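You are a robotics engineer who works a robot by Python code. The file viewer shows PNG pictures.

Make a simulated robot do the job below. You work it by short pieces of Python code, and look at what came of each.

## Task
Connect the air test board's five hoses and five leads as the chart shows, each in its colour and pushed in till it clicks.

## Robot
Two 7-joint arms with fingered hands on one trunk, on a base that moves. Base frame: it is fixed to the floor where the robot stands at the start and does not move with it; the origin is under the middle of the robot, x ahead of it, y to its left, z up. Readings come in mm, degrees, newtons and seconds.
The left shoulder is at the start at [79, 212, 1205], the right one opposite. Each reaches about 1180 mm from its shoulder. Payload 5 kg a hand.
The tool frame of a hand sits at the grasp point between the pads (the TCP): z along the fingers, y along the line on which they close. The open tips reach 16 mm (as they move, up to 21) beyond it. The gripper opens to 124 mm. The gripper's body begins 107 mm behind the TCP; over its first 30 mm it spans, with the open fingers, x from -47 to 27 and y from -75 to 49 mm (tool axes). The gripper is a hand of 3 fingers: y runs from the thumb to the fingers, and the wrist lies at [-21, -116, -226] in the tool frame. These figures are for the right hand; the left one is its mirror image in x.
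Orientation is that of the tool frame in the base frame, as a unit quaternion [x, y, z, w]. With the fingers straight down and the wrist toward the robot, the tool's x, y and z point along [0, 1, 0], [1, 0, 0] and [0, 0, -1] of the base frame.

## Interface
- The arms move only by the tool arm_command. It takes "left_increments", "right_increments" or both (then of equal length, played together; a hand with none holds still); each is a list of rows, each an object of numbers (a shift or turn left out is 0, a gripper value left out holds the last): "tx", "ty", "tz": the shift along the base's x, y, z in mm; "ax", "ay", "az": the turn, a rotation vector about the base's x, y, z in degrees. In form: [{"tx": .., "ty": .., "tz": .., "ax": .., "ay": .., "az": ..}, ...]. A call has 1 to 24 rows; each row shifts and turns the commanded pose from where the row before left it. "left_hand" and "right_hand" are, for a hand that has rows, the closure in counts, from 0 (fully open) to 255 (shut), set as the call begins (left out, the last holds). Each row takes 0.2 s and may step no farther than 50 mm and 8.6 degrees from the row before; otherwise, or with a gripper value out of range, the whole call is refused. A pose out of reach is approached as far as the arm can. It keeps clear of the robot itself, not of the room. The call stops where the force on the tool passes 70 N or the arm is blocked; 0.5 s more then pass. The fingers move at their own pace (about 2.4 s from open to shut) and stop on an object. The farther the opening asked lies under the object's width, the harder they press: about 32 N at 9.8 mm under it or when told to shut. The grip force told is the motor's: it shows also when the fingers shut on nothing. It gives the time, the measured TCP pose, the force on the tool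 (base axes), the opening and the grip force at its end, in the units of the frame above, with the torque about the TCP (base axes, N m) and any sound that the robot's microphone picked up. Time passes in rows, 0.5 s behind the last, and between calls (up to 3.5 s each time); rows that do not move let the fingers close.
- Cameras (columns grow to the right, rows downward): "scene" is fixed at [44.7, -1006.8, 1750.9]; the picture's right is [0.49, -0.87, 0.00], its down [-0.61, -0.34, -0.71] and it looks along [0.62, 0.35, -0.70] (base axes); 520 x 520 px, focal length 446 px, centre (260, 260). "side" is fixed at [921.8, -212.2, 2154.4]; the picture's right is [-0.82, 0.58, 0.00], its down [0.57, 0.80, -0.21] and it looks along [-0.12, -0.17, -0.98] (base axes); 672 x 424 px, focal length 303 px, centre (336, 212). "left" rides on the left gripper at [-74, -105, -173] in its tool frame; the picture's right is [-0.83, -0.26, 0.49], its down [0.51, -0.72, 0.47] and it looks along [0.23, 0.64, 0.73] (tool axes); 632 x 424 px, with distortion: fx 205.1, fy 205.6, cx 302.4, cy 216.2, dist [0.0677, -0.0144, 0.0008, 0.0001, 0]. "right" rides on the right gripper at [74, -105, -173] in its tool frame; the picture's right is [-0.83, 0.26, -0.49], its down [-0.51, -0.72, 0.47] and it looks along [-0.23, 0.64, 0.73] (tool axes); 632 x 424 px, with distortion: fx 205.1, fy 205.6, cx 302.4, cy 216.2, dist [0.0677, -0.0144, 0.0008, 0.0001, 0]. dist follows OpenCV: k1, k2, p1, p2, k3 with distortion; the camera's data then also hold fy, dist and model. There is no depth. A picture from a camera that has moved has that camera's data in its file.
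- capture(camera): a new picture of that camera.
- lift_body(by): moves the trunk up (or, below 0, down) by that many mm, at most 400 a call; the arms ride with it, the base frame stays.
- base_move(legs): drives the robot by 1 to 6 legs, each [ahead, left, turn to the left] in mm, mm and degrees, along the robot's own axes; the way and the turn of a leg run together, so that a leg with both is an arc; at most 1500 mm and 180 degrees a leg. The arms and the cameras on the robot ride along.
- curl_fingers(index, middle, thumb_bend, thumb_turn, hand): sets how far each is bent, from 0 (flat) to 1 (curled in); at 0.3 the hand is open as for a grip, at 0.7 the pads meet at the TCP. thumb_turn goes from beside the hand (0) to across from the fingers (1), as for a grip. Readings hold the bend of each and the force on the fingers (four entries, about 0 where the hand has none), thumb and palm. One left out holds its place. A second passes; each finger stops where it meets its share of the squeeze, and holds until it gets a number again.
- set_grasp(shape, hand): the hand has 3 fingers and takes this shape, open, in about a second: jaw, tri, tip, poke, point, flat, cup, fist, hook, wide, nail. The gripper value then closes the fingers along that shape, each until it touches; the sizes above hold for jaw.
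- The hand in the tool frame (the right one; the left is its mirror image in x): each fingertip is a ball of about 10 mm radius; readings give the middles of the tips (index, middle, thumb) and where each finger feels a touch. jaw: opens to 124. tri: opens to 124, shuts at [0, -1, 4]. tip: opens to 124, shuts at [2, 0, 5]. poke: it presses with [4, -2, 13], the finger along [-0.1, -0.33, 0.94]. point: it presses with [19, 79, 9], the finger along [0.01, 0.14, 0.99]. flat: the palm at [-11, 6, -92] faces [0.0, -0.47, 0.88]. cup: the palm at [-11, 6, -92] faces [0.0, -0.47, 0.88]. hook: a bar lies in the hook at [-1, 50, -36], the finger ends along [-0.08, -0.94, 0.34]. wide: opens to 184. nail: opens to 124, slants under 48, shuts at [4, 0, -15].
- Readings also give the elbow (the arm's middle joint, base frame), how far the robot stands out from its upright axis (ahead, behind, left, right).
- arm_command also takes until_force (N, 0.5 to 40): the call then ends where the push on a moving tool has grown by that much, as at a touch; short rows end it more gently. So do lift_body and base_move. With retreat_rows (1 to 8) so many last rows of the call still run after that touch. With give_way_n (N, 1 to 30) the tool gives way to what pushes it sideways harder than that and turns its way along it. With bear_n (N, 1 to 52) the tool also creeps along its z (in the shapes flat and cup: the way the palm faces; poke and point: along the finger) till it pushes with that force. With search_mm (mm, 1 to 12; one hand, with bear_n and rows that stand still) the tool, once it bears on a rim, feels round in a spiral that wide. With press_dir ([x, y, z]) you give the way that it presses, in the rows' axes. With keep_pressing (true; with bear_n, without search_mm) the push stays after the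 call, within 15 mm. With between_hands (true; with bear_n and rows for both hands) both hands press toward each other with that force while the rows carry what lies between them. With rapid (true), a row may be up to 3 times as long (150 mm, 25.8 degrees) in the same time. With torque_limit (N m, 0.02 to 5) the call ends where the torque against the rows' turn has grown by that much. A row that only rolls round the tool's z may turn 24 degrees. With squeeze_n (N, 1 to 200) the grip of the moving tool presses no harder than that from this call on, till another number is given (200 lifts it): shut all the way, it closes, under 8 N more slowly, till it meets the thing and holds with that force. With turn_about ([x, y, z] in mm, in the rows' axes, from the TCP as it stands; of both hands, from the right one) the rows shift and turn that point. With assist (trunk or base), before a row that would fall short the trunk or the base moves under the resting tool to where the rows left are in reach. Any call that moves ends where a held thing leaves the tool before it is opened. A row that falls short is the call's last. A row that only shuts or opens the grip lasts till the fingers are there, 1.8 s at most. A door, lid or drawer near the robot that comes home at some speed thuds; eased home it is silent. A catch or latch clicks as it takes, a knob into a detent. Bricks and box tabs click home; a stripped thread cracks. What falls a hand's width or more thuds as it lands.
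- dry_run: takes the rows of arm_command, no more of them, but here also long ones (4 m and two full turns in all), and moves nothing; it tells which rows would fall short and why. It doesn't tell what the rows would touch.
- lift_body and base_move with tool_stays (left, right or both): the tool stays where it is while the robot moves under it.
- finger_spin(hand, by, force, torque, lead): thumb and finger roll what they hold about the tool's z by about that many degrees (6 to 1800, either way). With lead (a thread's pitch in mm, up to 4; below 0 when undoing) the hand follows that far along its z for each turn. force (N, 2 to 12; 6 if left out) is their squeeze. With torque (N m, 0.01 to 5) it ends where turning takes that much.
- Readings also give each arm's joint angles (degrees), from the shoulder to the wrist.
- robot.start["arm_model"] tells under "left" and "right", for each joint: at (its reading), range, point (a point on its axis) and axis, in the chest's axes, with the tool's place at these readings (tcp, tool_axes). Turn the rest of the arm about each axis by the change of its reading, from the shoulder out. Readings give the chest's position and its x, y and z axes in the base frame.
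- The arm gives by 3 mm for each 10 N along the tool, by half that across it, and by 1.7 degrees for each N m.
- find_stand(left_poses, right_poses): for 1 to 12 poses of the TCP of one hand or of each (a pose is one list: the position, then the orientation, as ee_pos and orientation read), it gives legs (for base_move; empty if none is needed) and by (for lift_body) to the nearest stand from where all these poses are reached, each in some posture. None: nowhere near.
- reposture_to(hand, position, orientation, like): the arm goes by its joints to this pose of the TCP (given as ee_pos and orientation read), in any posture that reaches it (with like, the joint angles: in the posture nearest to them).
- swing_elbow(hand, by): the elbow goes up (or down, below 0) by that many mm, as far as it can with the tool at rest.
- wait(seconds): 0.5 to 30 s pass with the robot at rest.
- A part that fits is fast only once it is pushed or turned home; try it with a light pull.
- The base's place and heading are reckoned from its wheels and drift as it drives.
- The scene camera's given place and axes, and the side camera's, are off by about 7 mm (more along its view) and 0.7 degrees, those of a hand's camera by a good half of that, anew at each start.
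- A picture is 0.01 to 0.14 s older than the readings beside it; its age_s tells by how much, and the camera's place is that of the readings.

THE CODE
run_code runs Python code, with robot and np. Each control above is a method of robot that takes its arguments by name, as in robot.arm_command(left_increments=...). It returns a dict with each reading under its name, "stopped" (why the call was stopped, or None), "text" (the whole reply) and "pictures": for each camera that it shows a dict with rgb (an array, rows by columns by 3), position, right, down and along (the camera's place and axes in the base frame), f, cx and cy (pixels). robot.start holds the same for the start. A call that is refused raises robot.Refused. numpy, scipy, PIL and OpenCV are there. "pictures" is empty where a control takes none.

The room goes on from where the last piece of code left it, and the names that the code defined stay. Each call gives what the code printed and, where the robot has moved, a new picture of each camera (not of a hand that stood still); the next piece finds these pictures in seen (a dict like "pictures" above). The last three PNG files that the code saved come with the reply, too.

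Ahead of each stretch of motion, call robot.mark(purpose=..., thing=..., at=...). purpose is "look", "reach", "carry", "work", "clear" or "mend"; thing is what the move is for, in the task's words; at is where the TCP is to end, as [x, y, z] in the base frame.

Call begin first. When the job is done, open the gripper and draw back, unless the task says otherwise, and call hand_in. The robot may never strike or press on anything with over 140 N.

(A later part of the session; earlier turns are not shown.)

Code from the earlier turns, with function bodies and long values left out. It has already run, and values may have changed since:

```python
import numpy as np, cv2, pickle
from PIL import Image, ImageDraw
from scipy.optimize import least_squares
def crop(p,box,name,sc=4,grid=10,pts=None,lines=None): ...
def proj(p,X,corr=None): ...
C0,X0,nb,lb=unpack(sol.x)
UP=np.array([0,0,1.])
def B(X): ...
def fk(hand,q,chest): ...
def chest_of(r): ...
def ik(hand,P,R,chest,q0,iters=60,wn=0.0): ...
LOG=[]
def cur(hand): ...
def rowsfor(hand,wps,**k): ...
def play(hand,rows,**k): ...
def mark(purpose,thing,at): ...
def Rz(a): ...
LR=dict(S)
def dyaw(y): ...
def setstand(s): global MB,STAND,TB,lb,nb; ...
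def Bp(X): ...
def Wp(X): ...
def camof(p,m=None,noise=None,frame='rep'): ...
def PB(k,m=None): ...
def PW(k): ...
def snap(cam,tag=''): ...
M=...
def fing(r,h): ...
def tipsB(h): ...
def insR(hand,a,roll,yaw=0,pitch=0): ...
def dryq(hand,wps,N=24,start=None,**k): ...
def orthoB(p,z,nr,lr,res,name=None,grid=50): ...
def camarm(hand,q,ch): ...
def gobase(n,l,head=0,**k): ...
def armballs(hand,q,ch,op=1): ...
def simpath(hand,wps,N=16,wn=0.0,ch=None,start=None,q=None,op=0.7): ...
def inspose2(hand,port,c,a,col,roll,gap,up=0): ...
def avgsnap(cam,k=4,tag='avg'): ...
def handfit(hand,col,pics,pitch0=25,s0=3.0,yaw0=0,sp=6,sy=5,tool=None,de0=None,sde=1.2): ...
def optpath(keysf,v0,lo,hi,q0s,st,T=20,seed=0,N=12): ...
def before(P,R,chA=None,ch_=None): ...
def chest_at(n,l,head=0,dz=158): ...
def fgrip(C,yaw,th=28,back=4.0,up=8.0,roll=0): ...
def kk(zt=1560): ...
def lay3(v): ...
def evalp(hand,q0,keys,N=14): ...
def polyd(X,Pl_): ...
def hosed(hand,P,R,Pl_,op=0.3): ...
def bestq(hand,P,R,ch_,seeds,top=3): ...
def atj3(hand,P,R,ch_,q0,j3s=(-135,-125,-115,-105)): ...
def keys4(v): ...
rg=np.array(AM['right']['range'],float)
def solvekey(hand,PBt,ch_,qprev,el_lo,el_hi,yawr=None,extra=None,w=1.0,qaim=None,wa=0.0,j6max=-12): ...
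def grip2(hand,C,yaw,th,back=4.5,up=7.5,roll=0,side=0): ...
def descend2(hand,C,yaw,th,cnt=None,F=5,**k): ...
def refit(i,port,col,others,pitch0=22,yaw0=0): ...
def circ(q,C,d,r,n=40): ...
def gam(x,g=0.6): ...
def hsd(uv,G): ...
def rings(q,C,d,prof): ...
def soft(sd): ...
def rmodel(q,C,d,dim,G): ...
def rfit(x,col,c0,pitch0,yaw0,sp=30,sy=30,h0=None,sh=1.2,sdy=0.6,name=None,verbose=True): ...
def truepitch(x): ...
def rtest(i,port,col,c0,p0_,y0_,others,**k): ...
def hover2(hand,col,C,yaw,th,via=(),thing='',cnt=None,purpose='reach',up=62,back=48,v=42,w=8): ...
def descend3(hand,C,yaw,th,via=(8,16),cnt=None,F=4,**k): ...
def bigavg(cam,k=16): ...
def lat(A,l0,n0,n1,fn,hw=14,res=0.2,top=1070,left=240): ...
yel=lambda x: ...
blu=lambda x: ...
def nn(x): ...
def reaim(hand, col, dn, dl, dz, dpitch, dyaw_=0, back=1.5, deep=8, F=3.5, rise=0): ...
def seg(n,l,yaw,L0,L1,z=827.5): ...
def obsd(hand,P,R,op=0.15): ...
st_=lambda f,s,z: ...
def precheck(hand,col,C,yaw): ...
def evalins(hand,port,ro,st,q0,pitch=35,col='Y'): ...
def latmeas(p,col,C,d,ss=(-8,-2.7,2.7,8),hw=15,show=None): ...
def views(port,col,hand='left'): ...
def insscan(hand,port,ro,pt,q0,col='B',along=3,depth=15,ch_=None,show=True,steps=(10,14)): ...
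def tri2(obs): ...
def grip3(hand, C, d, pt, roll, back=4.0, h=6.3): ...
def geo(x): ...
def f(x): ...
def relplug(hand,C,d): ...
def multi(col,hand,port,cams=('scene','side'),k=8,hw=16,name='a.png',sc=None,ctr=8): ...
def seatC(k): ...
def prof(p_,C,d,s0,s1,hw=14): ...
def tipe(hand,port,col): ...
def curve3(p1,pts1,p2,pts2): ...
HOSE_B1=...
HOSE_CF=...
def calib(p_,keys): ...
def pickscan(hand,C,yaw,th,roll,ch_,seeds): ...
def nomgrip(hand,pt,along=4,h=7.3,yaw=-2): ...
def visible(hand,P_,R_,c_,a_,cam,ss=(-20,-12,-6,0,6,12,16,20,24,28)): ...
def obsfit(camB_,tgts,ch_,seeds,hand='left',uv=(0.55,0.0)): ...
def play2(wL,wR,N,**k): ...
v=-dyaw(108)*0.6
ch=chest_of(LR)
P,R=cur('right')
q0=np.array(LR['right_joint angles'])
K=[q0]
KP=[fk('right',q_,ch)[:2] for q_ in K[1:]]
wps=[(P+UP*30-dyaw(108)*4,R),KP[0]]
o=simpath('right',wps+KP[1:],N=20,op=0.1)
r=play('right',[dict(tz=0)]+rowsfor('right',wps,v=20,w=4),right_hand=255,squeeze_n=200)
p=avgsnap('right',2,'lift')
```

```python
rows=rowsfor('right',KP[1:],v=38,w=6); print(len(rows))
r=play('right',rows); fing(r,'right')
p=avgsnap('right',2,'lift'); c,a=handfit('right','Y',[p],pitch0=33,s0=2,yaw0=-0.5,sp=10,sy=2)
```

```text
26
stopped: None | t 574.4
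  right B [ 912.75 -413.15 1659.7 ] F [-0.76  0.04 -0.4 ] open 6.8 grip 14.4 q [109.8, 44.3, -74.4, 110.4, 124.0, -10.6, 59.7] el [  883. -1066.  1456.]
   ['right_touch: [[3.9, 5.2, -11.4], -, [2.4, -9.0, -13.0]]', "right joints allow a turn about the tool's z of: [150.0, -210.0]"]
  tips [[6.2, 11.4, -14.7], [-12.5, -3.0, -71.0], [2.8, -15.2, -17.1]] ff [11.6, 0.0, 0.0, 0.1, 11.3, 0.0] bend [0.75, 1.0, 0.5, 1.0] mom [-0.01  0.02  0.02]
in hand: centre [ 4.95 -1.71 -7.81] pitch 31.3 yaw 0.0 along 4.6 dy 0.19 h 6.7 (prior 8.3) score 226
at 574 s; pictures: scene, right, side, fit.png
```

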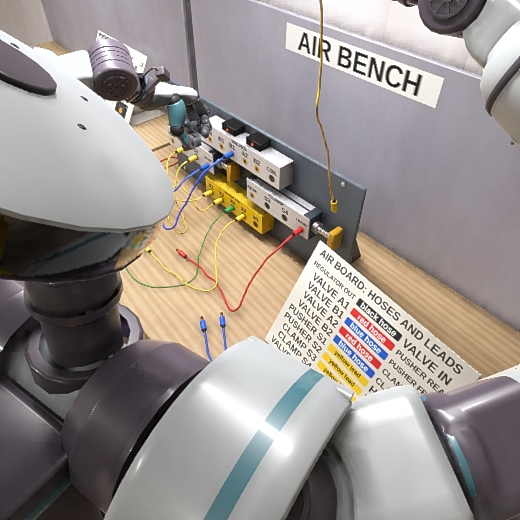

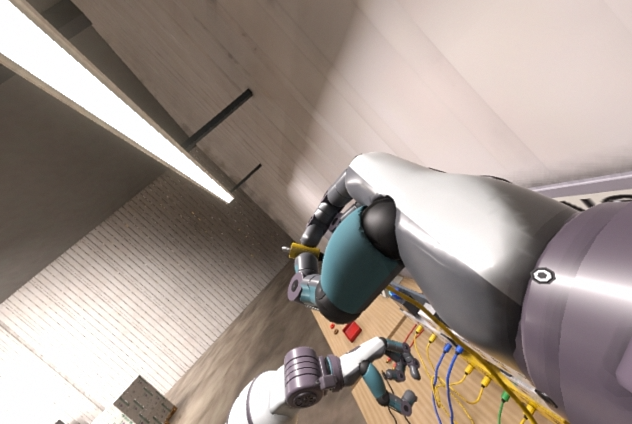

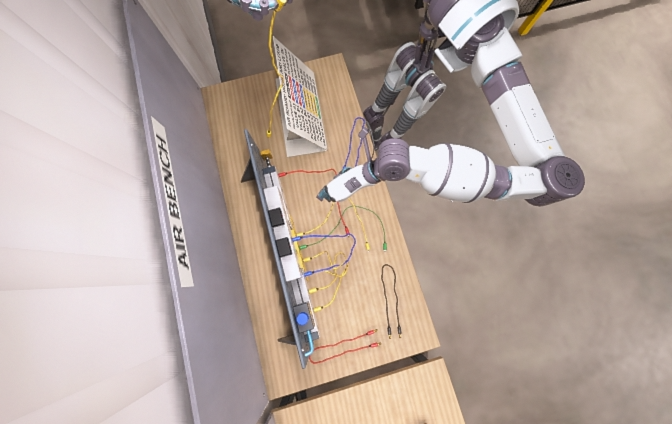

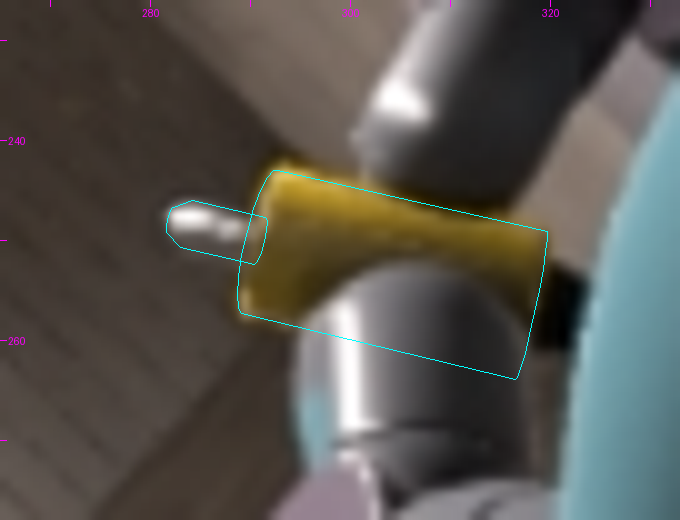

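```python
qS=camof(seen['side']) if 'stand' in seen['side'] else camof(snap('side')); pS=snap('side'); pC=snap('scene')
crop(pS,(245,100,295,150),'a.png',10); crop(pC,(310,180,360,230),'b.png',10)
D,err=tri2([(camof(pS),(269,132)),(camof(pC),(334.5,205))]); print(D,err)
x,y,h=LR['robot x, y, heading']; b0=Bp(np.array([x,y,0.])); hb=np.degrees(np.arctan2(nb[1],nb[0])); print(b0,h-hb)
tg=Wp([220,450,0])[:2]; dh=hb-h; d=(Rz(-h)@np.r_[tg-[x,y],0])[:2]; th=np.radians(dh); leg=np.linalg.solve(np.array([[np.sin(th),-(1-np.cos(th))],[1-np.cos(th),np.sin(th)]])/th,d); print(leg,dh,LR['stands out'])
rel=lambda Xw: Rz(-h)@(Xw-np.array([x,y,0.]))
pts={'dang':rel(Wp(D)),'L':rel(cur('left')[0]),'Lel':rel(np.array(LR['left_elbow'])),'base':np.zeros(3)}
for s in (0.15,0.3,0.5,0.75,1.0):
    t=th*s; dd=(np.array([[np.sin(t),-(1-np.cos(t))],[1-np.cos(t),np.sin(t)]])/th)@leg; o_=np.array([x,y,0.])+Rz(h)@np.r_[dd,0]
    print(s,{k:np.round(Bp(o_+Rz(h+dh*s)@v)).tolist() for k,v in pts.items()})
```

```text
[1028.98 -450.94 1137.2 ] [0.0, 0.0]
[ 379.93 -657.75    0.  ] 15.337203671390334
[ -10.71 1122.53] -15.337203671390334 [675.0, 260.0, 765.0, 606.0]
0.15 {'dang': [994.0, -314.0, 1137.0], 'L': [852.0, -28.0, 1231.0], 'Lel': [290.0, 193.0, 1362.0], 'base': [337.0, -495.0, 0.0]}
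0.3 {'dang': [964.0, -176.0, 1137.0], 'L': [834.0, 116.0, 1231.0], 'Lel': [281.0, 358.0, 1362.0], 'base': [301.0, -330.0, 0.0]}
0.5 {'dang': [934.0, 9.0, 1137.0], 'L': [819.0, 308.0, 1231.0], 'Lel': [280.0, 580.0, 1362.0], 'base': [263.0, -109.0, 0.0]}
0.75 {'dang': [909.0, 243.0, 1137.0], 'L': [815.0, 549.0, 1231.0], 'Lel': [295.0, 856.0, 1362.0], 'base': [232.0, 170.0, 0.0]}
1.0 {'dang': [901.0, 478.0, 1137.0], 'L': [827.0, 789.0, 1231.0], 'Lel': [329.0, 1130.0, 1362.0], 'base': [220.0, 450.0, 0.0]}
at 578 s; pictures: a.png, b.png
```

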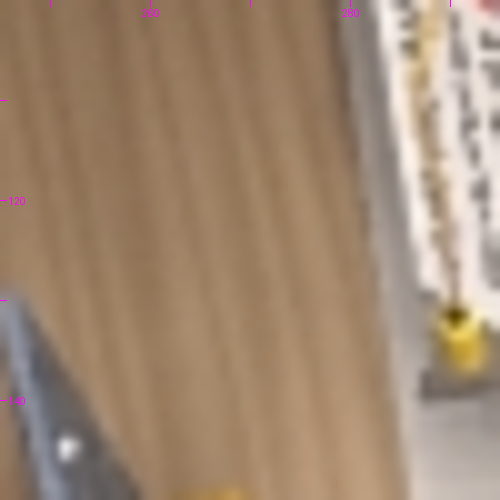

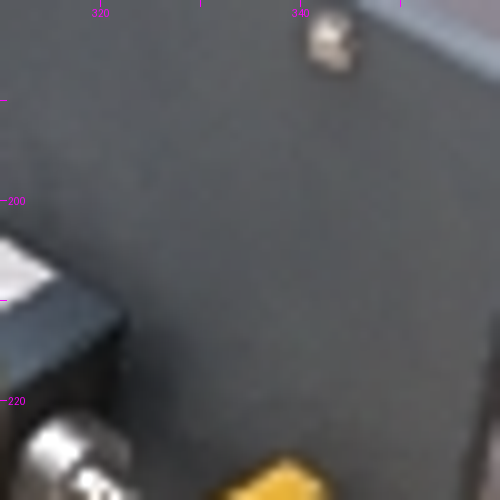

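```python
pS=snap('side'); pC=snap('scene')
crop(pS,(255,95,325,165),'a.png',8); crop(pC,(255,185,345,275),'b.png',7)
```

```text
at 579 s; pictures: a.png, b.png
```

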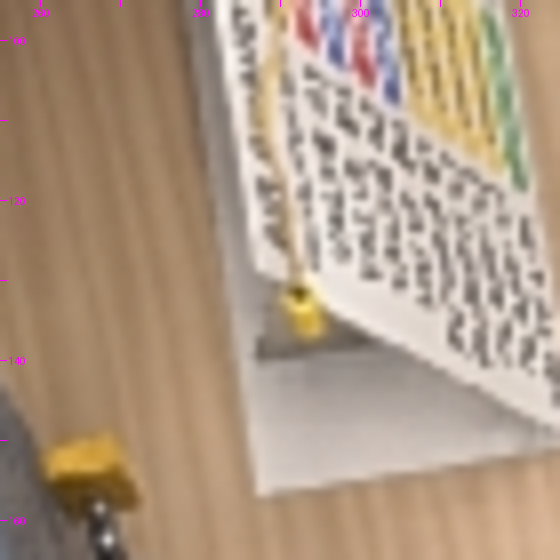

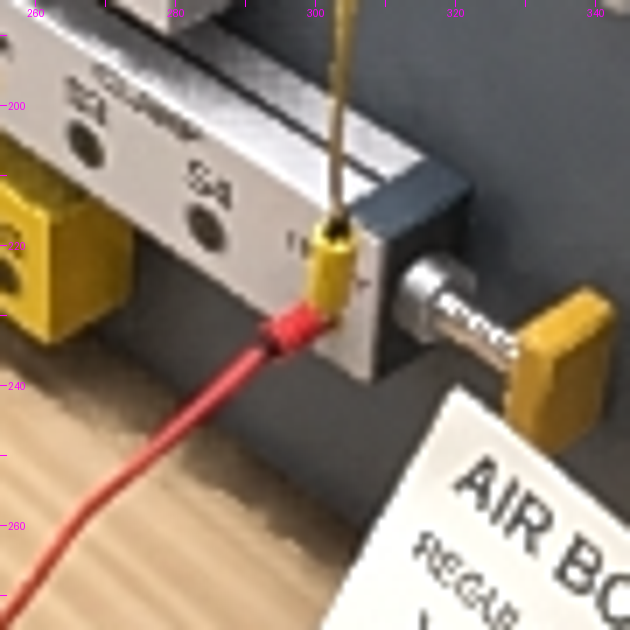

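```python
print(tri2([(camof(pS),(293,134.5)),(camof(pC),(302.5,223.5))]))
mark('carry','yellow lead to HUB X5',PW('X5')-nb*15)
r=gobase(220,450,0); fing(r,'right')
pl=snap('left','reg'); pr=snap('right','reg'); pS=snap('side'); pC=snap('scene')
Image.fromarray(pl['rgb']).resize((1264,848),Image.BICUBIC).save('a.png')
```

```text
(array([ 948.39, -429.88, 1113.56]), [0.5, 0.5])
stopped: None | t 589.1
  right B [ 792.96  575.35 1660.8 ] F [-0.32  0.84 -1.3 ] open 6.8 grip 14.2 q [109.7, 44.3, -74.3, 110.3, 124.1, -10.7, 59.7] el [ 590.  -52. 1458.]
  left B [ 833.85  812.25 1230.1 ] F [-0.63 -0.02 -0.5 ] open 23.9 grip 0.2 q [82.8, 82.1, -66.6, 123.1, 71.6, -59.2, 68.7] el [ 336. 1152. 1362.]
   ['right_touch: [[4.0, 4.6, -10.9], -, [2.7, -8.9, -12.8]]']
base at [211.02 473.82   0.  ] -20.8
  tips [[6.2, 11.4, -14.7], [-12.5, -3.0, -71.0], [2.8, -15.2, -17.1]] ff [11.5, 0.1, 0.0, 0.0, 11.3, 0.1] bend [0.75, 1.0, 0.5, 1.0] mom [-0.03  0.01  0.02]
at 589 s; pictures: scene, right, left, side, a.png
```

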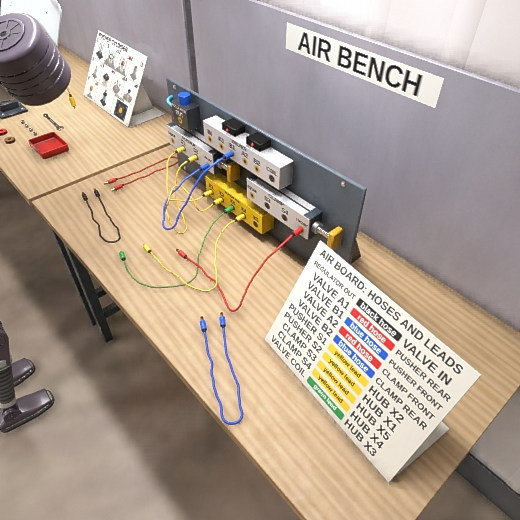

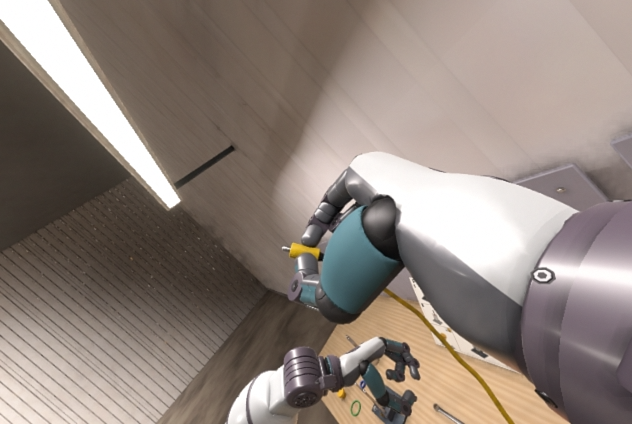

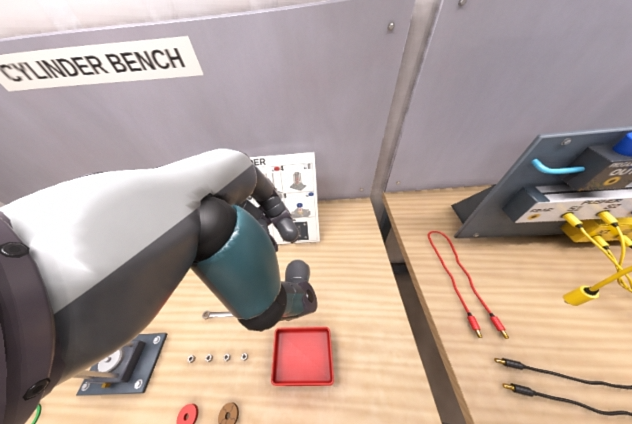

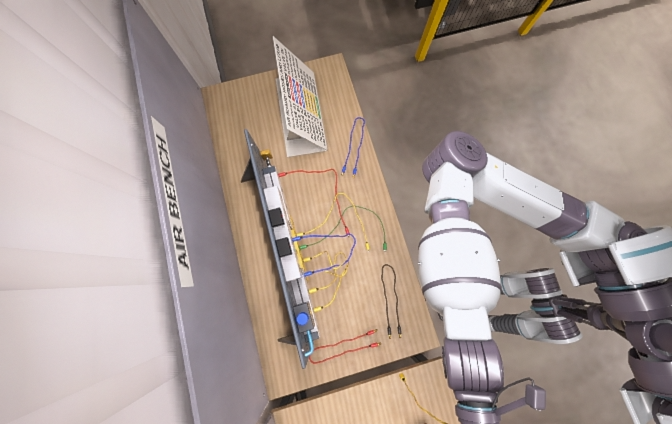

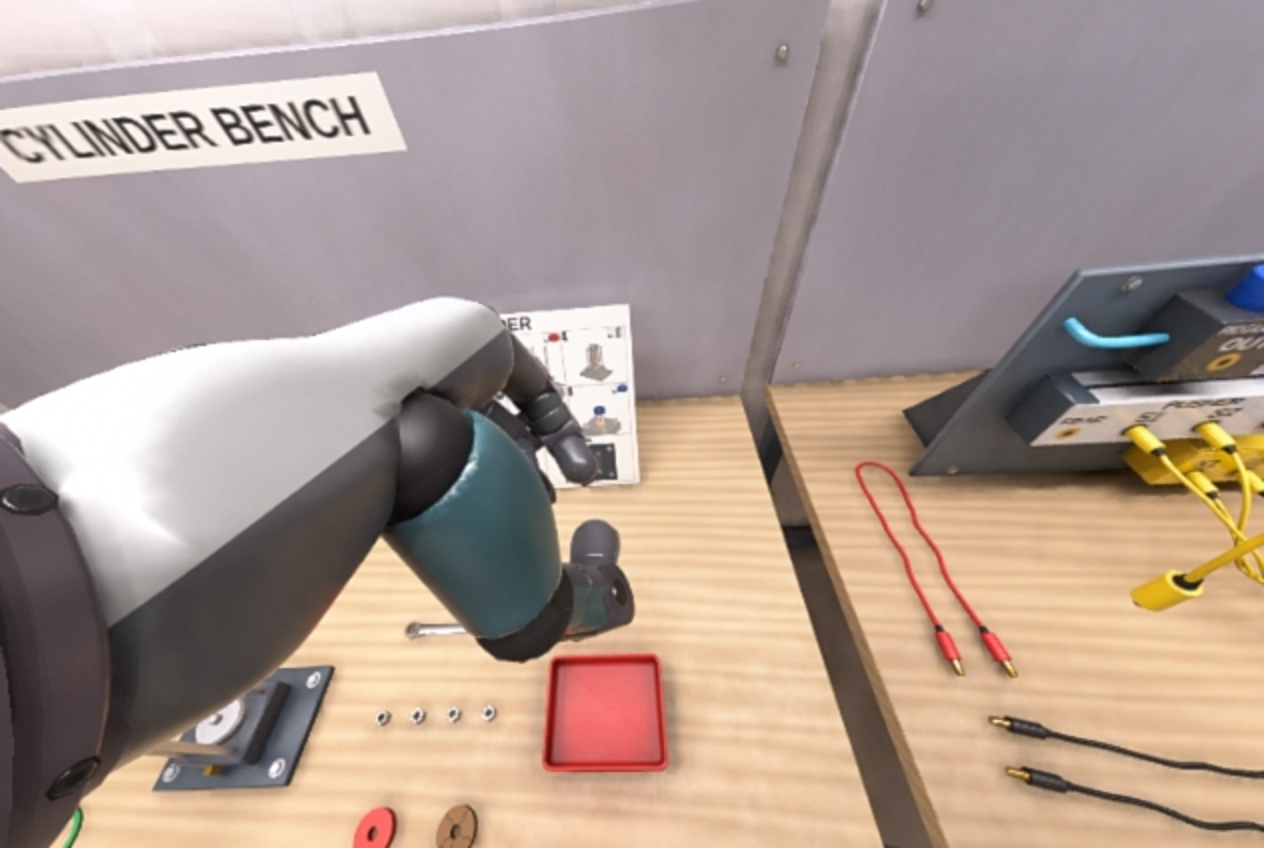

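```python
pl=avgsnap('left',3,'reg'); q=camof(pl)
crop(q,(495,130,632,270),'a.png',7,pts=[proj(q,PW(k)) for k in ('PR','OUT')]+[proj(q,seatC(k)) for k in ('S1','S2','X1')])
print(M['stand'][STAND],STAND)
```

```text
[-20.54 -13.37   4.15] 7
at 593 s; pictures: a.png
```

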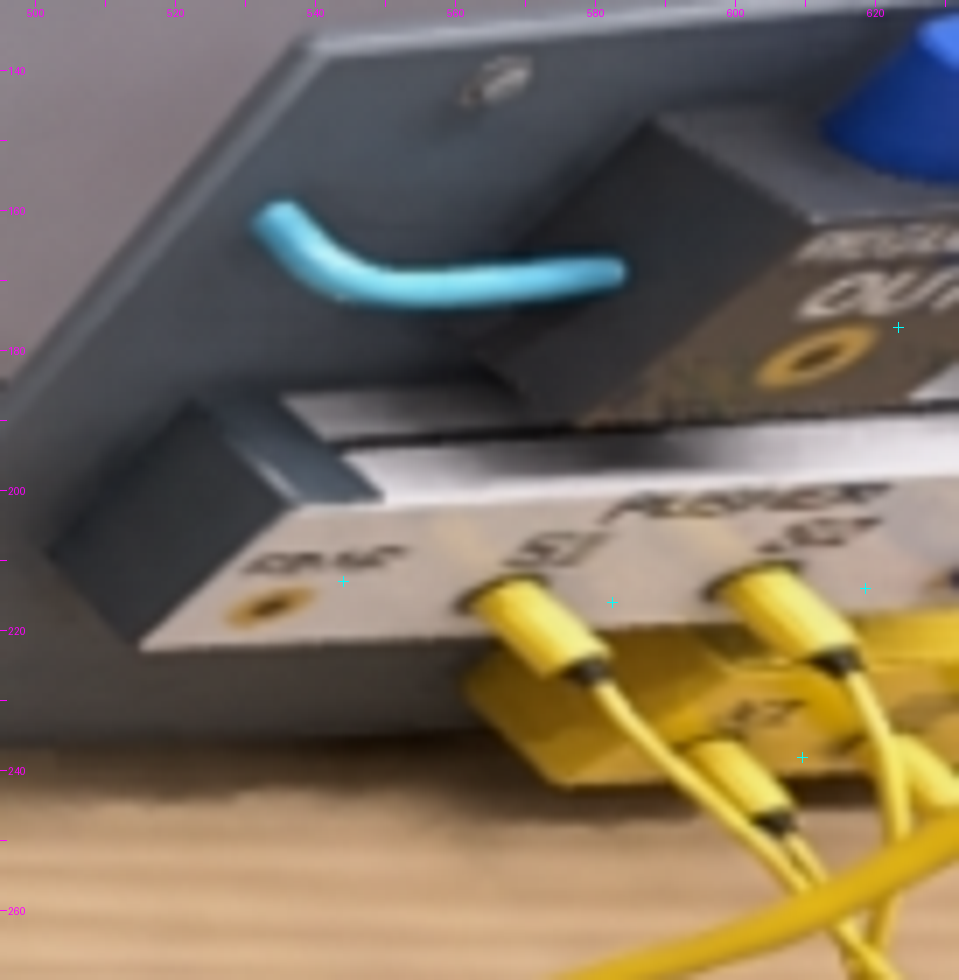

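```python
PT=[(PB('PR'),(533.5,216.7)),(PB('OUT'),(611.7,181.0)),(PB('S1')-[14.5,0,0],(572,219.5)),(PB('S2')-[14.5,0,0],(607,217.5)),(PB('X1')-[14.5,0,0],(600.3,241.5)),
    ([865.5,416,827.5],(473.5,322.5)),([865.8,366.3,827.5],(497,322.5)),([787.2,379.4,827.5],(513.5,363.5)),([746.6,389,827.5],(523,389))]
def f(x):
    m=dict(M); m['stand']={**M['stand'],STAND:x}
    return (proj(camof(pl,m,None,'B'),np.array([np.array(a_,float) for a_,b_ in PT]))-np.array([b_ for a_,b_ in PT])).ravel()
o=least_squares(f,M['stand'][STAND],loss='soft_l1'); print(o.x,np.round(o.fun.reshape(-1,2),1).tolist())
M['stand'][STAND]=o.x; setstand(STAND)
x,y,h=LR['robot x, y, heading']; print(Bp(np.array([x,y,0.])),h-np.degrees(np.arctan2(nb[1],nb[0])),Bp(cur('right')[0]),Bp(cur('left')[0]))
pS=bigavg('side',6); orthoB(pS,827.5,(620,1120),(-480,480),1.0,'a.png')
```

```text
[-20.44  -5.22 -21.49] [[-0.1, -0.1], [-0.3, -0.3], [-0.3, 0.2], [1.1, 0.3], [-0.0, -0.0], [-0.3, -0.7], [-0.4, -0.8], [0.6, 0.3], [0.1, 0.5]]
[219.93 447.82   0.  ] -0.35527112730544985 [ 788.66  552.58 1660.8 ] [ 829.94  789.41 1230.1 ]
at 593 s; pictures: a.png
```

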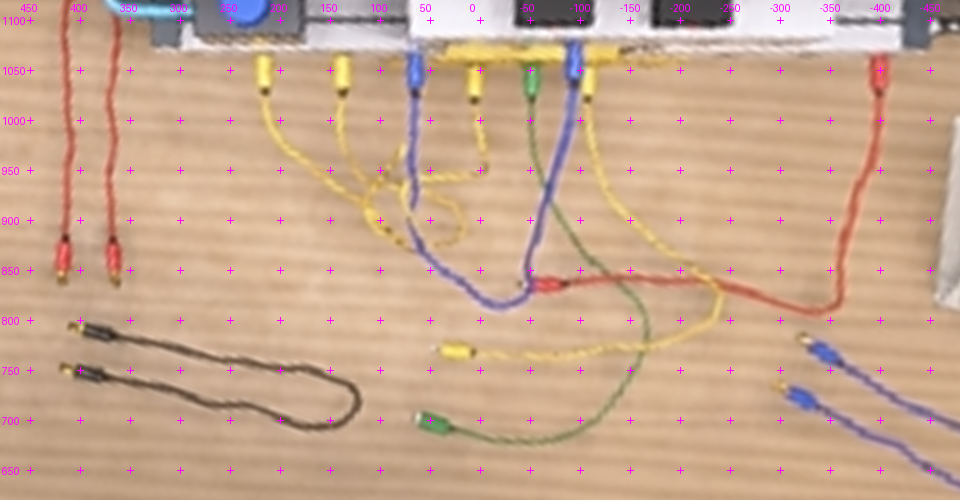

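```python
ch=chest_of(LR)
def armhose(hand,q,Pl_,op=0.05):
    n_,X,rad=armballs(hand,q,ch,op); XB=X if np.abs(X[:,2]).max()>0 and False else X
    ds=[polyd(x,Pl_)-r_-3 for x,r_ in zip(XB,rad)]; i=int(np.argmin(ds)); return round(ds[i]),n_[i]
n_,X,rad=armballs('right',np.array(LR['right_joint angles']),ch,0.05); print(n_[0],X[0],n_[-1],X[-1],Bp(cur('right')[0]),cur('right')[0])
def pp(hand,n,l,z,yaw,el,roll=0):
    return Wp([n,l,z]),insR(hand,a,roll,yaw=yaw,pitch=-el)
P,R=cur('right'); dB=B(R@a); print('yaw',np.degrees(np.arctan2(dB[1],dB[0])),'el',np.degrees(np.arcsin(dB[2])),'y',B(R[:,1]))
w1=[pp('right',785,330,1540,112,53,-5),pp('right',783,185,1425,98,50,0)]
PX,RX=inspose2('right','X5',c,a,'Y',20,24)
w2=[pp('right',788,110,1350,92,48,0),pp('right',790,-30,1245,80,44,3),pp('right',800,-175,1105,55,34,10),pp('right',875,-205,985,25,18,18),(PX-nb*35+UP*18-lb*12,insR('right',a,20,yaw=6,pitch=-5)),(PX,RX)]
o=simpath('right',w1+w2,N=24,op=0.05)
for x in o: print(x[0],x[1],x[2],x[4],camarm('right',x[2],ch),armhose('right',x[2],HOSE_B1),armhose('right',x[2],HOSE_CF))
print(dryq('right',w1+w2))
```

```text
index [ 802.21  543.36 1669.43] upper [ 497.68    5.48 1437.71] [ 788.66  552.58 1660.8 ] [ 944.4  260.6 1660.8]
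yaw 132.76853258312374 el 53.866392049366866 y [0.91 0.32 0.28]
  worst ((41, 'hub', 'index'), array([1002., -153.,  872.]), array([  84.,   60., -107.,   73.,   55.,  -45.,  142.]), np.float64(0.0), array([ 486., -161., 1301.]))
  end ((41, 'hub', 'index'), array([1002., -153.,  872.]), array([  84.,   60., -107.,   73.,   55.,  -45.,  142.]), np.float64(0.0), array([ 486., -161., 1301.])) max err 21.5
(437, 'knob', 'fore160') [ 788.  506. 1636.] [105.  49. -70. 112. 127. -16.  57.] [ 563. -104. 1428.] (-54, 93) (460, 'elbow') (568, 'elbow')
(438, 'knob', 'fore160') [ 787.  459. 1610.] [100.  54. -66. 114. 130. -21.  54.] [ 535. -132. 1401.] (-57, 91) (453, 'fore210') (553, 'elbow')
(436, 'sol', 'fore160') [ 786.  413. 1585.] [ 96.  59. -62. 115. 134. -26.  50.] [ 503. -156. 1380.] (-59, 90) (448, 'fore210') (553, 'elbow')
(431, 'knob', 'palm') [ 786.  366. 1560.] [ 91.  64. -59. 115. 138. -31.  47.] [ 469. -178. 1365.] (-60, 89) (433, 'fore160') (558, 'elbow')
(405, 'knob', 'palm') [ 785.  321. 1532.] [ 87.  68. -57. 115. 142. -35.  42.] [ 432. -196. 1356.] (-57, 91) (427, 'fore160') (568, 'elbow')
(381, 'knob', 'palm') [ 784.  279. 1500.] [ 82.  74. -55. 115. 145. -35.  38.] [ 391. -213. 1351.] (-54, 93) (429, 'fore160') (560, 'fore160')
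(360, 'knob', 'palm') [ 784.  238. 1467.] [ 77.  79. -54. 115. 149. -35.  32.] [ 350. -226. 1352.] (-48, 96) (410, 'fore0') (545, 'fore160')
(346, 'knob', 'palm') [ 783.  197. 1434.] [ 73.  84. -54. 115. 154. -35.  24.] [ 312. -234. 1359.] (-40, 100) (397, 'fore0') (540, 'fore160')
(326, 'sol', 'palm') [ 785.  158. 1398.] [ 68.  88. -54. 114. 160. -35.  16.] [ 282. -238. 1369.] (-32, 103) (358, 'palm') (517, 'fore0')
(298, 'sol', 'palm') [ 787.  120. 1361.] [ 65.  91. -57. 113. 164. -35.   6.] [ 259. -240. 1379.] (-22, 105) (315, 'palm') (479, 'fore0')
(276, 'sol', 'index') [ 788.   79. 1327.] [ 75.  93. -71. 110. 164. -35.  -0.] [ 241. -241. 1383.] (-16, 106) (278, 'palm') (446, 'fore0')
(257, 'sol', 'index') [ 789.   37. 1295.] [ 91.  95. -90. 107. 164. -37.  -3.] [ 226. -241. 1376.] (-12, 107) (250, 'middle') (417, 'fore0')
(243, 'sol', 'index') [ 790.   -5. 1263.] [ 107.   96. -107.  104.  164.  -38.   -4.] [ 214. -241. 1362.] (-10, 107) (231, 'middle') (388, 'palm')
(231, 'sol', 'index') [ 791.  -46. 1229.] [ 115.   98. -117.  101.  164.  -38.   -4.] [ 203. -240. 1350.] (-10, 107) (215, 'index') (344, 'palm')
(220, 'valves', 'index') [ 794.  -84. 1193.] [ 114.   99. -118.   99.  163.  -35.   -4.] [ 195. -239. 1348.] (-12, 107) (201, 'index') (310, 'palm')
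(211, 'valves', 'index') [ 796. -122. 1156.] [ 112.   99. -120.   96.  162.  -32.   -4.] [ 192. -239. 1347.] (-15, 107) (187, 'index') (263, 'palm')
(208, 'valves', 'index') [ 799. -160. 1119.] [ 111.   99. -122.   94.  162.  -28.   -4.] [ 193. -239. 1348.] (-18, 106) (194, 'index') (230, 'middle')
(198, 'valves', 'index') [ 816. -181. 1079.] [ 107.   96. -121.   93.  157.  -20.    4.] [ 209. -240. 1354.] (-28, 104) (181, 'index') (189, 'index')
(183, 'valves', 'index') [ 838. -190. 1043.] [  95.   93. -113.   93.  135.  -11.   31.] [ 236. -241. 1361.] (-41, 99) (170, 'thumb') (143, 'index')
(167, 'clamp', 'index') [ 861. -199. 1008.] [  88.   89. -108.   93.   82.  -11.   89.] [ 266. -240. 1358.] (-54, 93) (141, 'thumb') (110, 'index')
(142, 'clamp', 'index') [ 890. -198.  970.] [  87.   84. -108.   91.   54.  -19.  122.] [ 308. -234. 1348.] (-66, 85) (124, 'thumb') (78, 'index')
(112, 'clamp', 'index') [ 925. -184.  934.] [  85.   77. -107.   88.   48.  -28.  135.] [ 363. -221. 1334.] (-73, 79) (99, 'thumb') (78, 'index')
(80, 'hub', 'index') [ 961. -168.  898.] [  84.   69. -107.   82.   49.  -37.  141.] [ 422. -198. 1317.] (-77, 74) (88, 'thumb') (75, 'palm')
(41, 'hub', 'index') [1002. -153.  872.] [  84.   60. -107.   73.   55.  -45.  142.] [ 486. -161. 1301.] (-82, 70) (30, 'fore0') (96, 'palm')
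every row is in reach
at 593 s; pictures: scene, side
```

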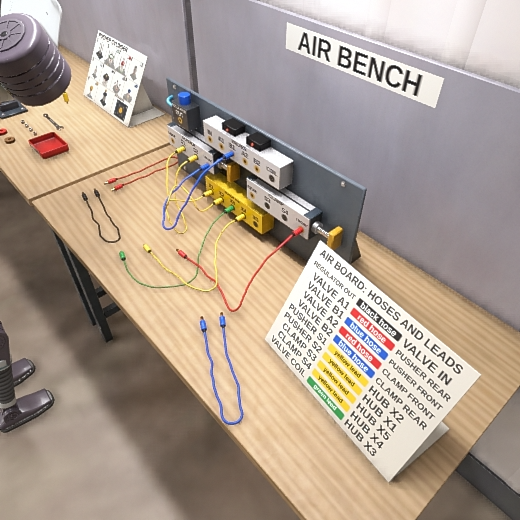

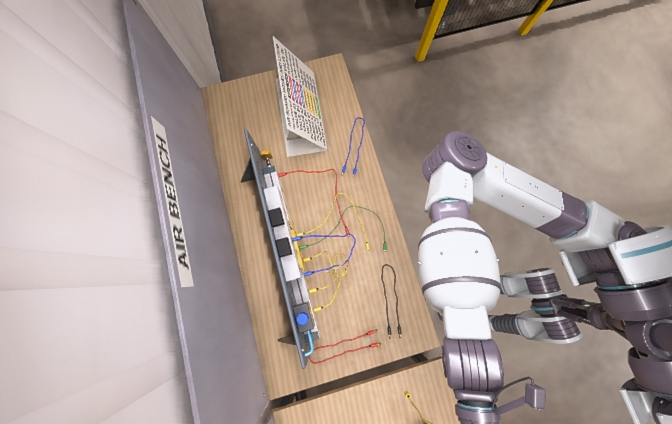

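```python
q0=np.array(LR['right_joint angles']); qX,e=ik('right',PX,RX,ch,np.array([62,59,-72,72,46,-56,133.]),60,0.0); print(np.round(qX))
def solvek(PBt,qprev,el_lo,el_hi,w57,j6):
    at=a; Pt_=Wp(PBt)
    def f(q):
        p,Rt,pts,axs=fk('right',q,ch); d=B(Rt@at); el=np.degrees(np.arcsin(d[2]))
        r_=[*(p-Pt_)/2,max(0,el_lo-el)/2,max(0,el-el_hi)/2,max(0,q[5]-j6)/2,(q[4]-w57[0])/12,(q[6]-w57[1])/12]
        r_+=list(np.maximum(0,rg[:,0]+22-q)/2)+list(np.maximum(0,q-rg[:,1]+22)/2)+list((q-qprev)/40)
        return np.array(r_)
    o=least_squares(f,np.array(qprev,float),x_scale=10,max_nfev=60); q=o.x; p,Rt,pts,axs=fk('right',q,ch); d=B(Rt@at)
    print(np.round(Bp(p)),np.round(q),'el %.0f yaw %.0f'%(np.degrees(np.arcsin(d[2])),np.degrees(np.arctan2(d[1],d[0]))),'y',np.round(B(Rt[:,1]),2),'elbow',np.round(Bp(pts[3]))); return q
K=[q0]
for PBt,lo,hi,w57,j6 in (((785,340,1545),50,62,(118,70),-18),((783,185,1425),46,58,(110,80),-24),((790,-30,1245),38,50,(92,98),-28),((800,-175,1105),26,38,(72,115),-32),((875,-205,985),12,22,(55,128),-38)):
    K.append(solvek(np.array(PBt,float),K[-1],lo,hi,w57,j6))
KP=[fk('right',q_,ch)[:2] for q_ in K[1:]]
wall_=KP+[(PX-nb*35+UP*18-lb*12,insR('right',a,20,yaw=6,pitch=-5)),(PX,RX)]
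o=simpath('right',wall_,N=24,op=0.05)
for x in o: print(x[0],x[1],x[2],x[4],camarm('right',x[2],ch),armhose('right',x[2],HOSE_B1),armhose('right',x[2],HOSE_CF))
print(dryq('right',wall_))
```

```text
[ 62.  60. -72.  73.  47. -54. 132.]
[ 785.  340. 1545.] [107.  72. -76. 122. 119. -23.  69.] el 50 yaw 99 y [0.99 0.09 0.05] elbow [ 406. -206. 1411.]
[ 783.  185. 1425.] [101.  89. -79. 123. 121. -34.  78.] el 46 yaw 58 y [ 0.92 -0.14 -0.36] elbow [ 272. -239. 1384.]
[ 790.  -30. 1245.] [ 114.  105. -108.  120.   95.  -28.   96.] el 38 yaw 24 y [ 0.66 -0.56 -0.5 ] elbow [ 147. -232. 1340.]
[ 800. -175. 1105.] [ 122.  105. -125.  109.   73.  -31.  115.] el 25 yaw 7 y [ 0.35 -0.76 -0.54] elbow [ 154. -232. 1319.]
[ 875. -205.  985.] [  93.   85. -109.   96.   53.  -37.  139.] el 10 yaw 3 y [ 0.13 -0.9  -0.42] elbow [ 303. -235. 1356.]
  worst ((41, 'hub', 'index'), array([1002., -153.,  872.]), array([  88.,   60., -113.,   73.,   57.,  -44.,  143.]), np.float64(0.0), array([ 492., -159., 1313.]))
  end ((41, 'hub', 'index'), array([1002., -153.,  872.]), array([  88.,   60., -113.,   73.,   57.,  -44.,  143.]), np.float64(0.0), array([ 492., -159., 1313.])) max err 0.0
(452, 'wall', 'palm') [ 788.  507. 1636.] [112.  51. -78. 114. 124. -11.  62.] [ 547. -112. 1460.] (-50, 95) (495, 'fore210') (600, 'elbow')
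(457, 'wall', 'palm') [ 787.  462. 1611.] [113.  57. -81. 117. 123. -13.  64.] [ 507. -145. 1456.] (-53, 94) (490, 'fore160') (607, 'elbow')
(463, 'wall', 'palm') [ 786.  416. 1587.] [114.  63. -83. 120. 123. -15.  65.] [ 467. -173. 1448.] (-56, 92) (488, 'fore160') (619, 'elbow')
(445, 'knob', 'palm') [ 786.  371. 1562.] [114.  69. -84. 121. 123. -18.  66.] [ 427. -195. 1436.] (-59, 90) (486, 'fore160') (633, 'elbow')
(422, 'knob', 'palm') [ 785.  327. 1535.] [114.  74. -85. 123. 123. -21.  67.] [ 387. -212. 1424.] (-63, 87) (490, 'fore160') (634, 'fore210')
(396, 'knob', 'palm') [ 784.  286. 1503.] [114.  79. -88. 124. 122. -24.  71.] [ 350. -225. 1412.] (-68, 83) (482, 'fore0') (618, 'fore160')
(373, 'knob', 'index') [ 784.  245. 1472.] [114.  83. -89. 124. 122. -28.  74.] [ 316. -233. 1401.] (-73, 79) (449, 'palm') (610, 'fore160')
(347, 'knob', 'index') [ 783.  204. 1440.] [114.  87. -91. 124. 122. -32.  77.] [ 285. -238. 1390.] (-79, 73) (408, 'palm') (601, 'fore160')
(330, 'knob', 'index') [ 784.  164. 1408.] [112.  91. -92. 123. 119. -33.  79.] [ 254. -241. 1380.] (-81, 71) (364, 'palm') (581, 'palm')
(316, 'sol', 'index') [ 785.  124. 1374.] [111.  95. -94. 124. 115. -32.  82.] [ 224. -241. 1372.] (-81, 71) (335, 'palm') (540, 'palm')
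(292, 'sol', 'index') [ 786.   85. 1341.] [109.  98. -95. 123. 111. -30.  84.] [ 197. -240. 1366.] (-79, 73) (305, 'index') (495, 'palm')
(276, 'sol', 'index') [ 788.   45. 1308.] [107. 101. -96. 123. 107. -29.  88.] [ 175. -238. 1363.] (-79, 73) (276, 'index') (459, 'palm')
(264, 'sol', 'index') [ 789.    6. 1275.] [104. 103. -98. 121. 102. -27.  91.] [ 159. -236. 1363.] (-77, 75) (238, 'index') (405, 'palm')
(255, 'valves', 'index') [ 790.  -34. 1241.] [102. 104. -99. 120.  97. -25.  96.] [ 148. -234. 1364.] (-75, 77) (223, 'index') (375, 'palm')
(246, 'valves', 'index') [ 793.  -71. 1205.] [ 100.  104. -100.  117.   91.  -24.  101.] [ 147. -234. 1366.] (-74, 78) (205, 'index') (332, 'index')
(239, 'valves', 'index') [ 795. -108. 1170.] [  98.  104. -101.  115.   85.  -24.  107.] [ 150. -234. 1368.] (-74, 78) (199, 'index') (293, 'index')
(237, 'valves', 'index') [ 798. -145. 1134.] [  96.  103. -103.  112.   78.  -24.  114.] [ 157. -235. 1369.] (-74, 78) (196, 'index') (245, 'index')
(230, 'valves', 'index') [ 808. -176. 1094.] [  95.  100. -105.  108.   70.  -26.  122.] [ 178. -238. 1368.] (-75, 77) (188, 'thumb') (199, 'index')
(206, 'valves', 'index') [ 834. -188. 1051.] [  95.   95. -107.  104.   61.  -30.  131.] [ 223. -241. 1365.] (-76, 76) (169, 'thumb') (158, 'index')
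(181, 'clamp', 'index') [ 860. -199. 1008.] [  94.   89. -109.   99.   55.  -34.  137.] [ 274. -239. 1360.] (-77, 75) (147, 'thumb') (113, 'index')
(150, 'clamp', 'index') [ 892. -198.  968.] [  92.   82. -110.   94.   52.  -37.  140.] [ 328. -231. 1352.] (-78, 74) (118, 'thumb') (80, 'index')
(117, 'clamp', 'index') [ 926. -183.  932.] [  90.   75. -111.   89.   50.  -37.  143.] [ 380. -216. 1341.] (-76, 76) (93, 'thumb') (83, 'index')
(80, 'hub', 'index') [ 962. -168.  898.] [  88.   68. -112.   82.   50.  -38.  144.] [ 431. -195. 1326.] (-76, 76) (85, 'thumb') (78, 'palm')
(41, 'hub', 'index') [1002. -153.  872.] [  88.   60. -113.   73.   57.  -44.  143.] [ 492. -159. 1313.] (-80, 71) (38, 'fore0') (86, 'palm')
every row is in reach
at 593 s; pictures: scene, side
```

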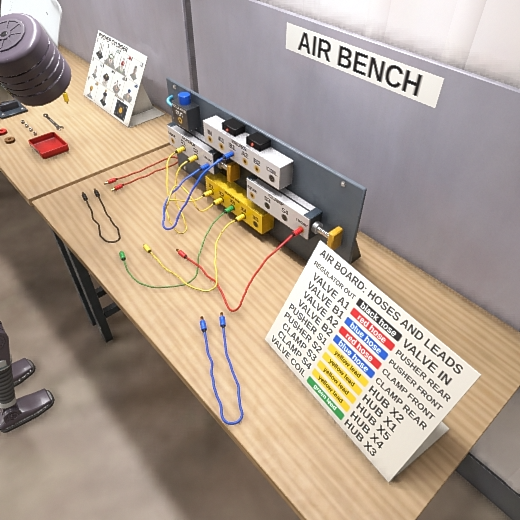

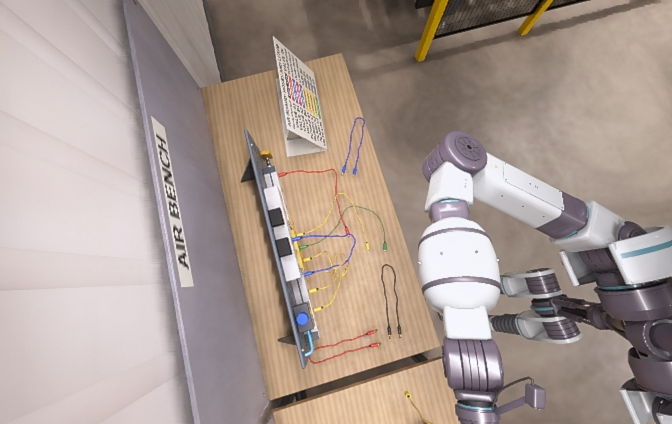

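```python
K=[q0]
for PBt,lo,hi,w57,j6 in (((810,340,1545),50,62,(118,70),-18),((828,190,1420),46,58,(110,80),-24),((848,-25,1245),38,50,(92,98),-28),((862,-170,1105),26,38,(72,115),-32),((905,-200,985),12,22,(55,128),-38)):
    K.append(solvek(np.array(PBt,float),K[-1],lo,hi,w57,j6))
KP=[fk('right',q_,ch)[:2] for q_ in K[1:]]
r=play('right',rowsfor('right',KP[:2],N=16)); fing(r,'right')
pS=snap('side'); pC=snap('scene')
crop(pS,(330,240,430,340),'a.png',7); crop(pC,(70,120,190,260),'b.png',6)
```

```text
[ 810.  340. 1545.] [105.  71. -77. 120. 119. -18.  69.] el 54 yaw 98 y [1.   0.06 0.06] elbow [ 418. -202. 1408.]
[ 828.  190. 1420.] [101.  86. -82. 122. 111. -24.  79.] el 48 yaw 65 y [ 0.96 -0.21 -0.2 ] elbow [ 300. -236. 1384.]
[ 848.  -25. 1245.] [ 120.   97. -115.  114.   96.  -27.   97.] el 37 yaw 25 y [ 0.67 -0.55 -0.5 ] elbow [ 210. -240. 1351.]
[ 862. -170. 1105.] [ 120.   95. -125.  103.   71.  -30.  120.] el 23 yaw 8 y [ 0.34 -0.78 -0.52] elbow [ 226. -241. 1352.]
[ 905. -200.  985.] [  87.   82. -102.   93.   54.  -37.  137.] el 11 yaw 4 y [ 0.14 -0.9  -0.42] elbow [ 328. -230. 1348.]
stopped: None | t 596.6
  right B [ 833.47  207.93 1418.7 ] F [-0.21 -0.29 -0.8 ] open 6.5 grip 14.2 q [109.0, 85.7, -90.9, 121.7, 110.9, -23.2, 78.9] el [ 307. -214. 1388.]
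   ['right_touch: [[3.6, 5.4, -10.3], -, [2.9, -7.8, -11.8]]', "right joints allow a turn about the tool's z of: [140.0, -10.0]"]
  tips [[6.2, 11.4, -14.7], [-12.5, -3.0, -71.0], [3.6, -16.0, -15.9]] ff [11.5, 0.1, 0.0, 0.0, 10.9, 0.0] bend [0.75, 1.0, 0.5, 1.0] mom [0.02 0.02 0.01]
at 597 s; pictures: scene, right, side, a.png, b.png
```

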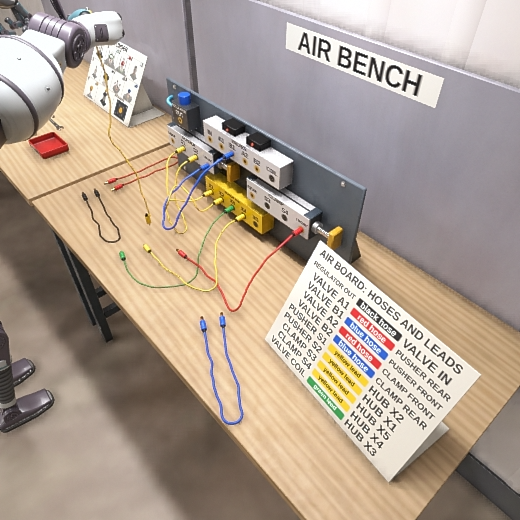

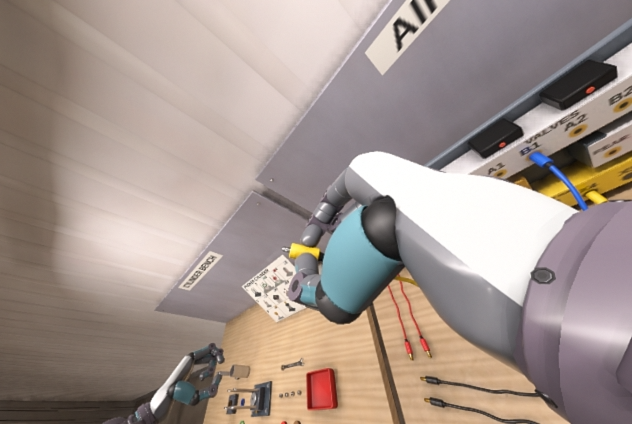

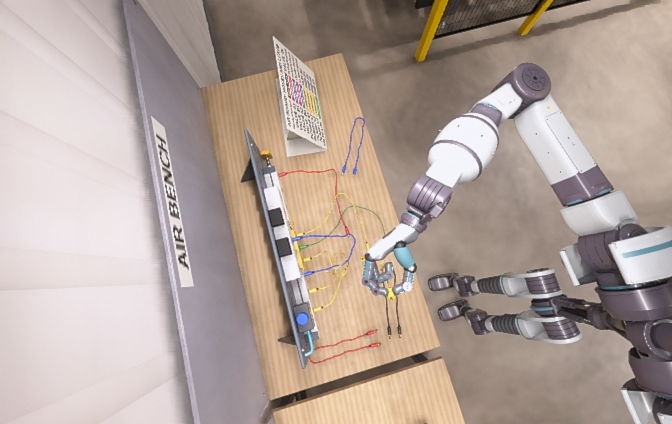

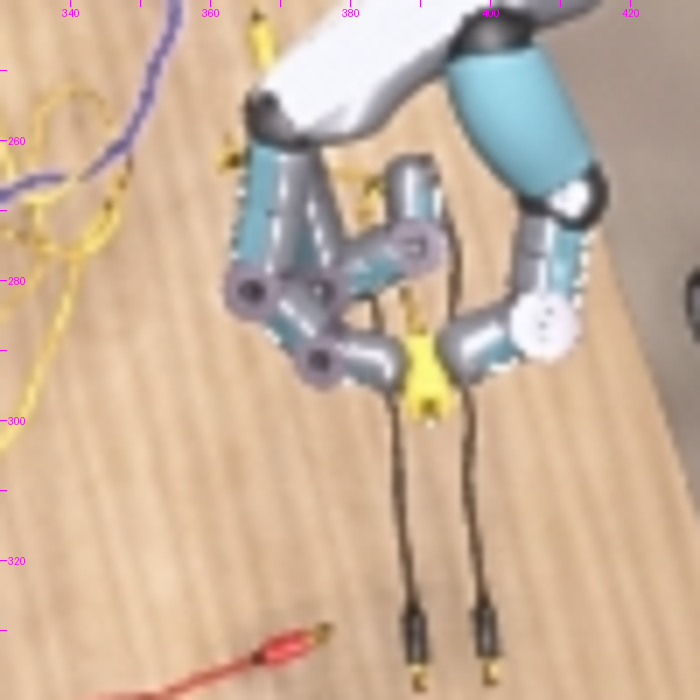

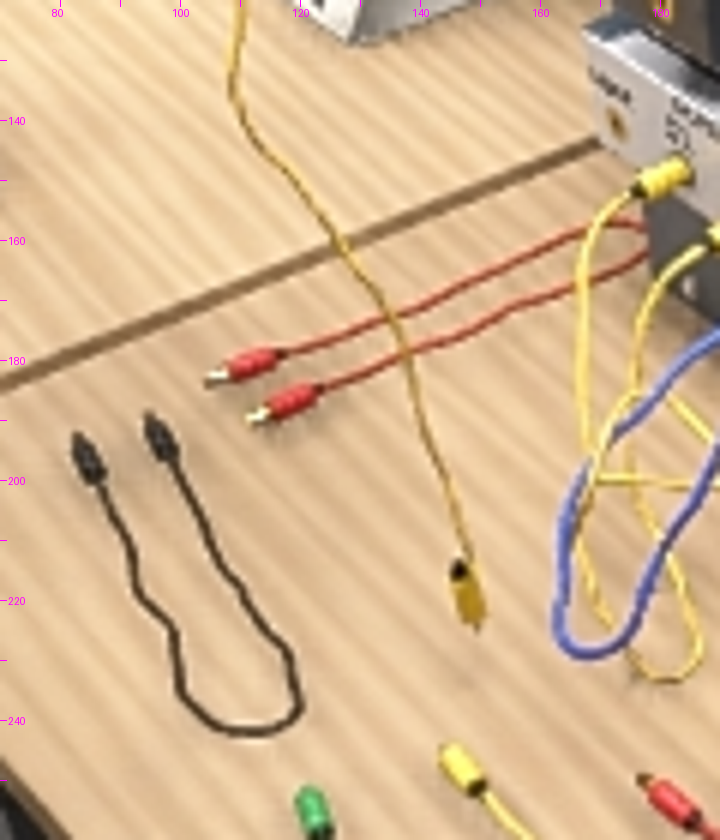

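```python
print(tri2([(camof(pS),(363,262)),(camof(pC),(148,219))]))
pS=snap('side'); pC=snap('scene')
crop(pS,(330,230,410,310),'a.png',8); crop(pC,(70,120,190,260),'b.png',6)
```

```text
(array([815.89,  83.14, 881.28]), [2.1, 2.1])
at 600 s; pictures: a.png, b.png
```

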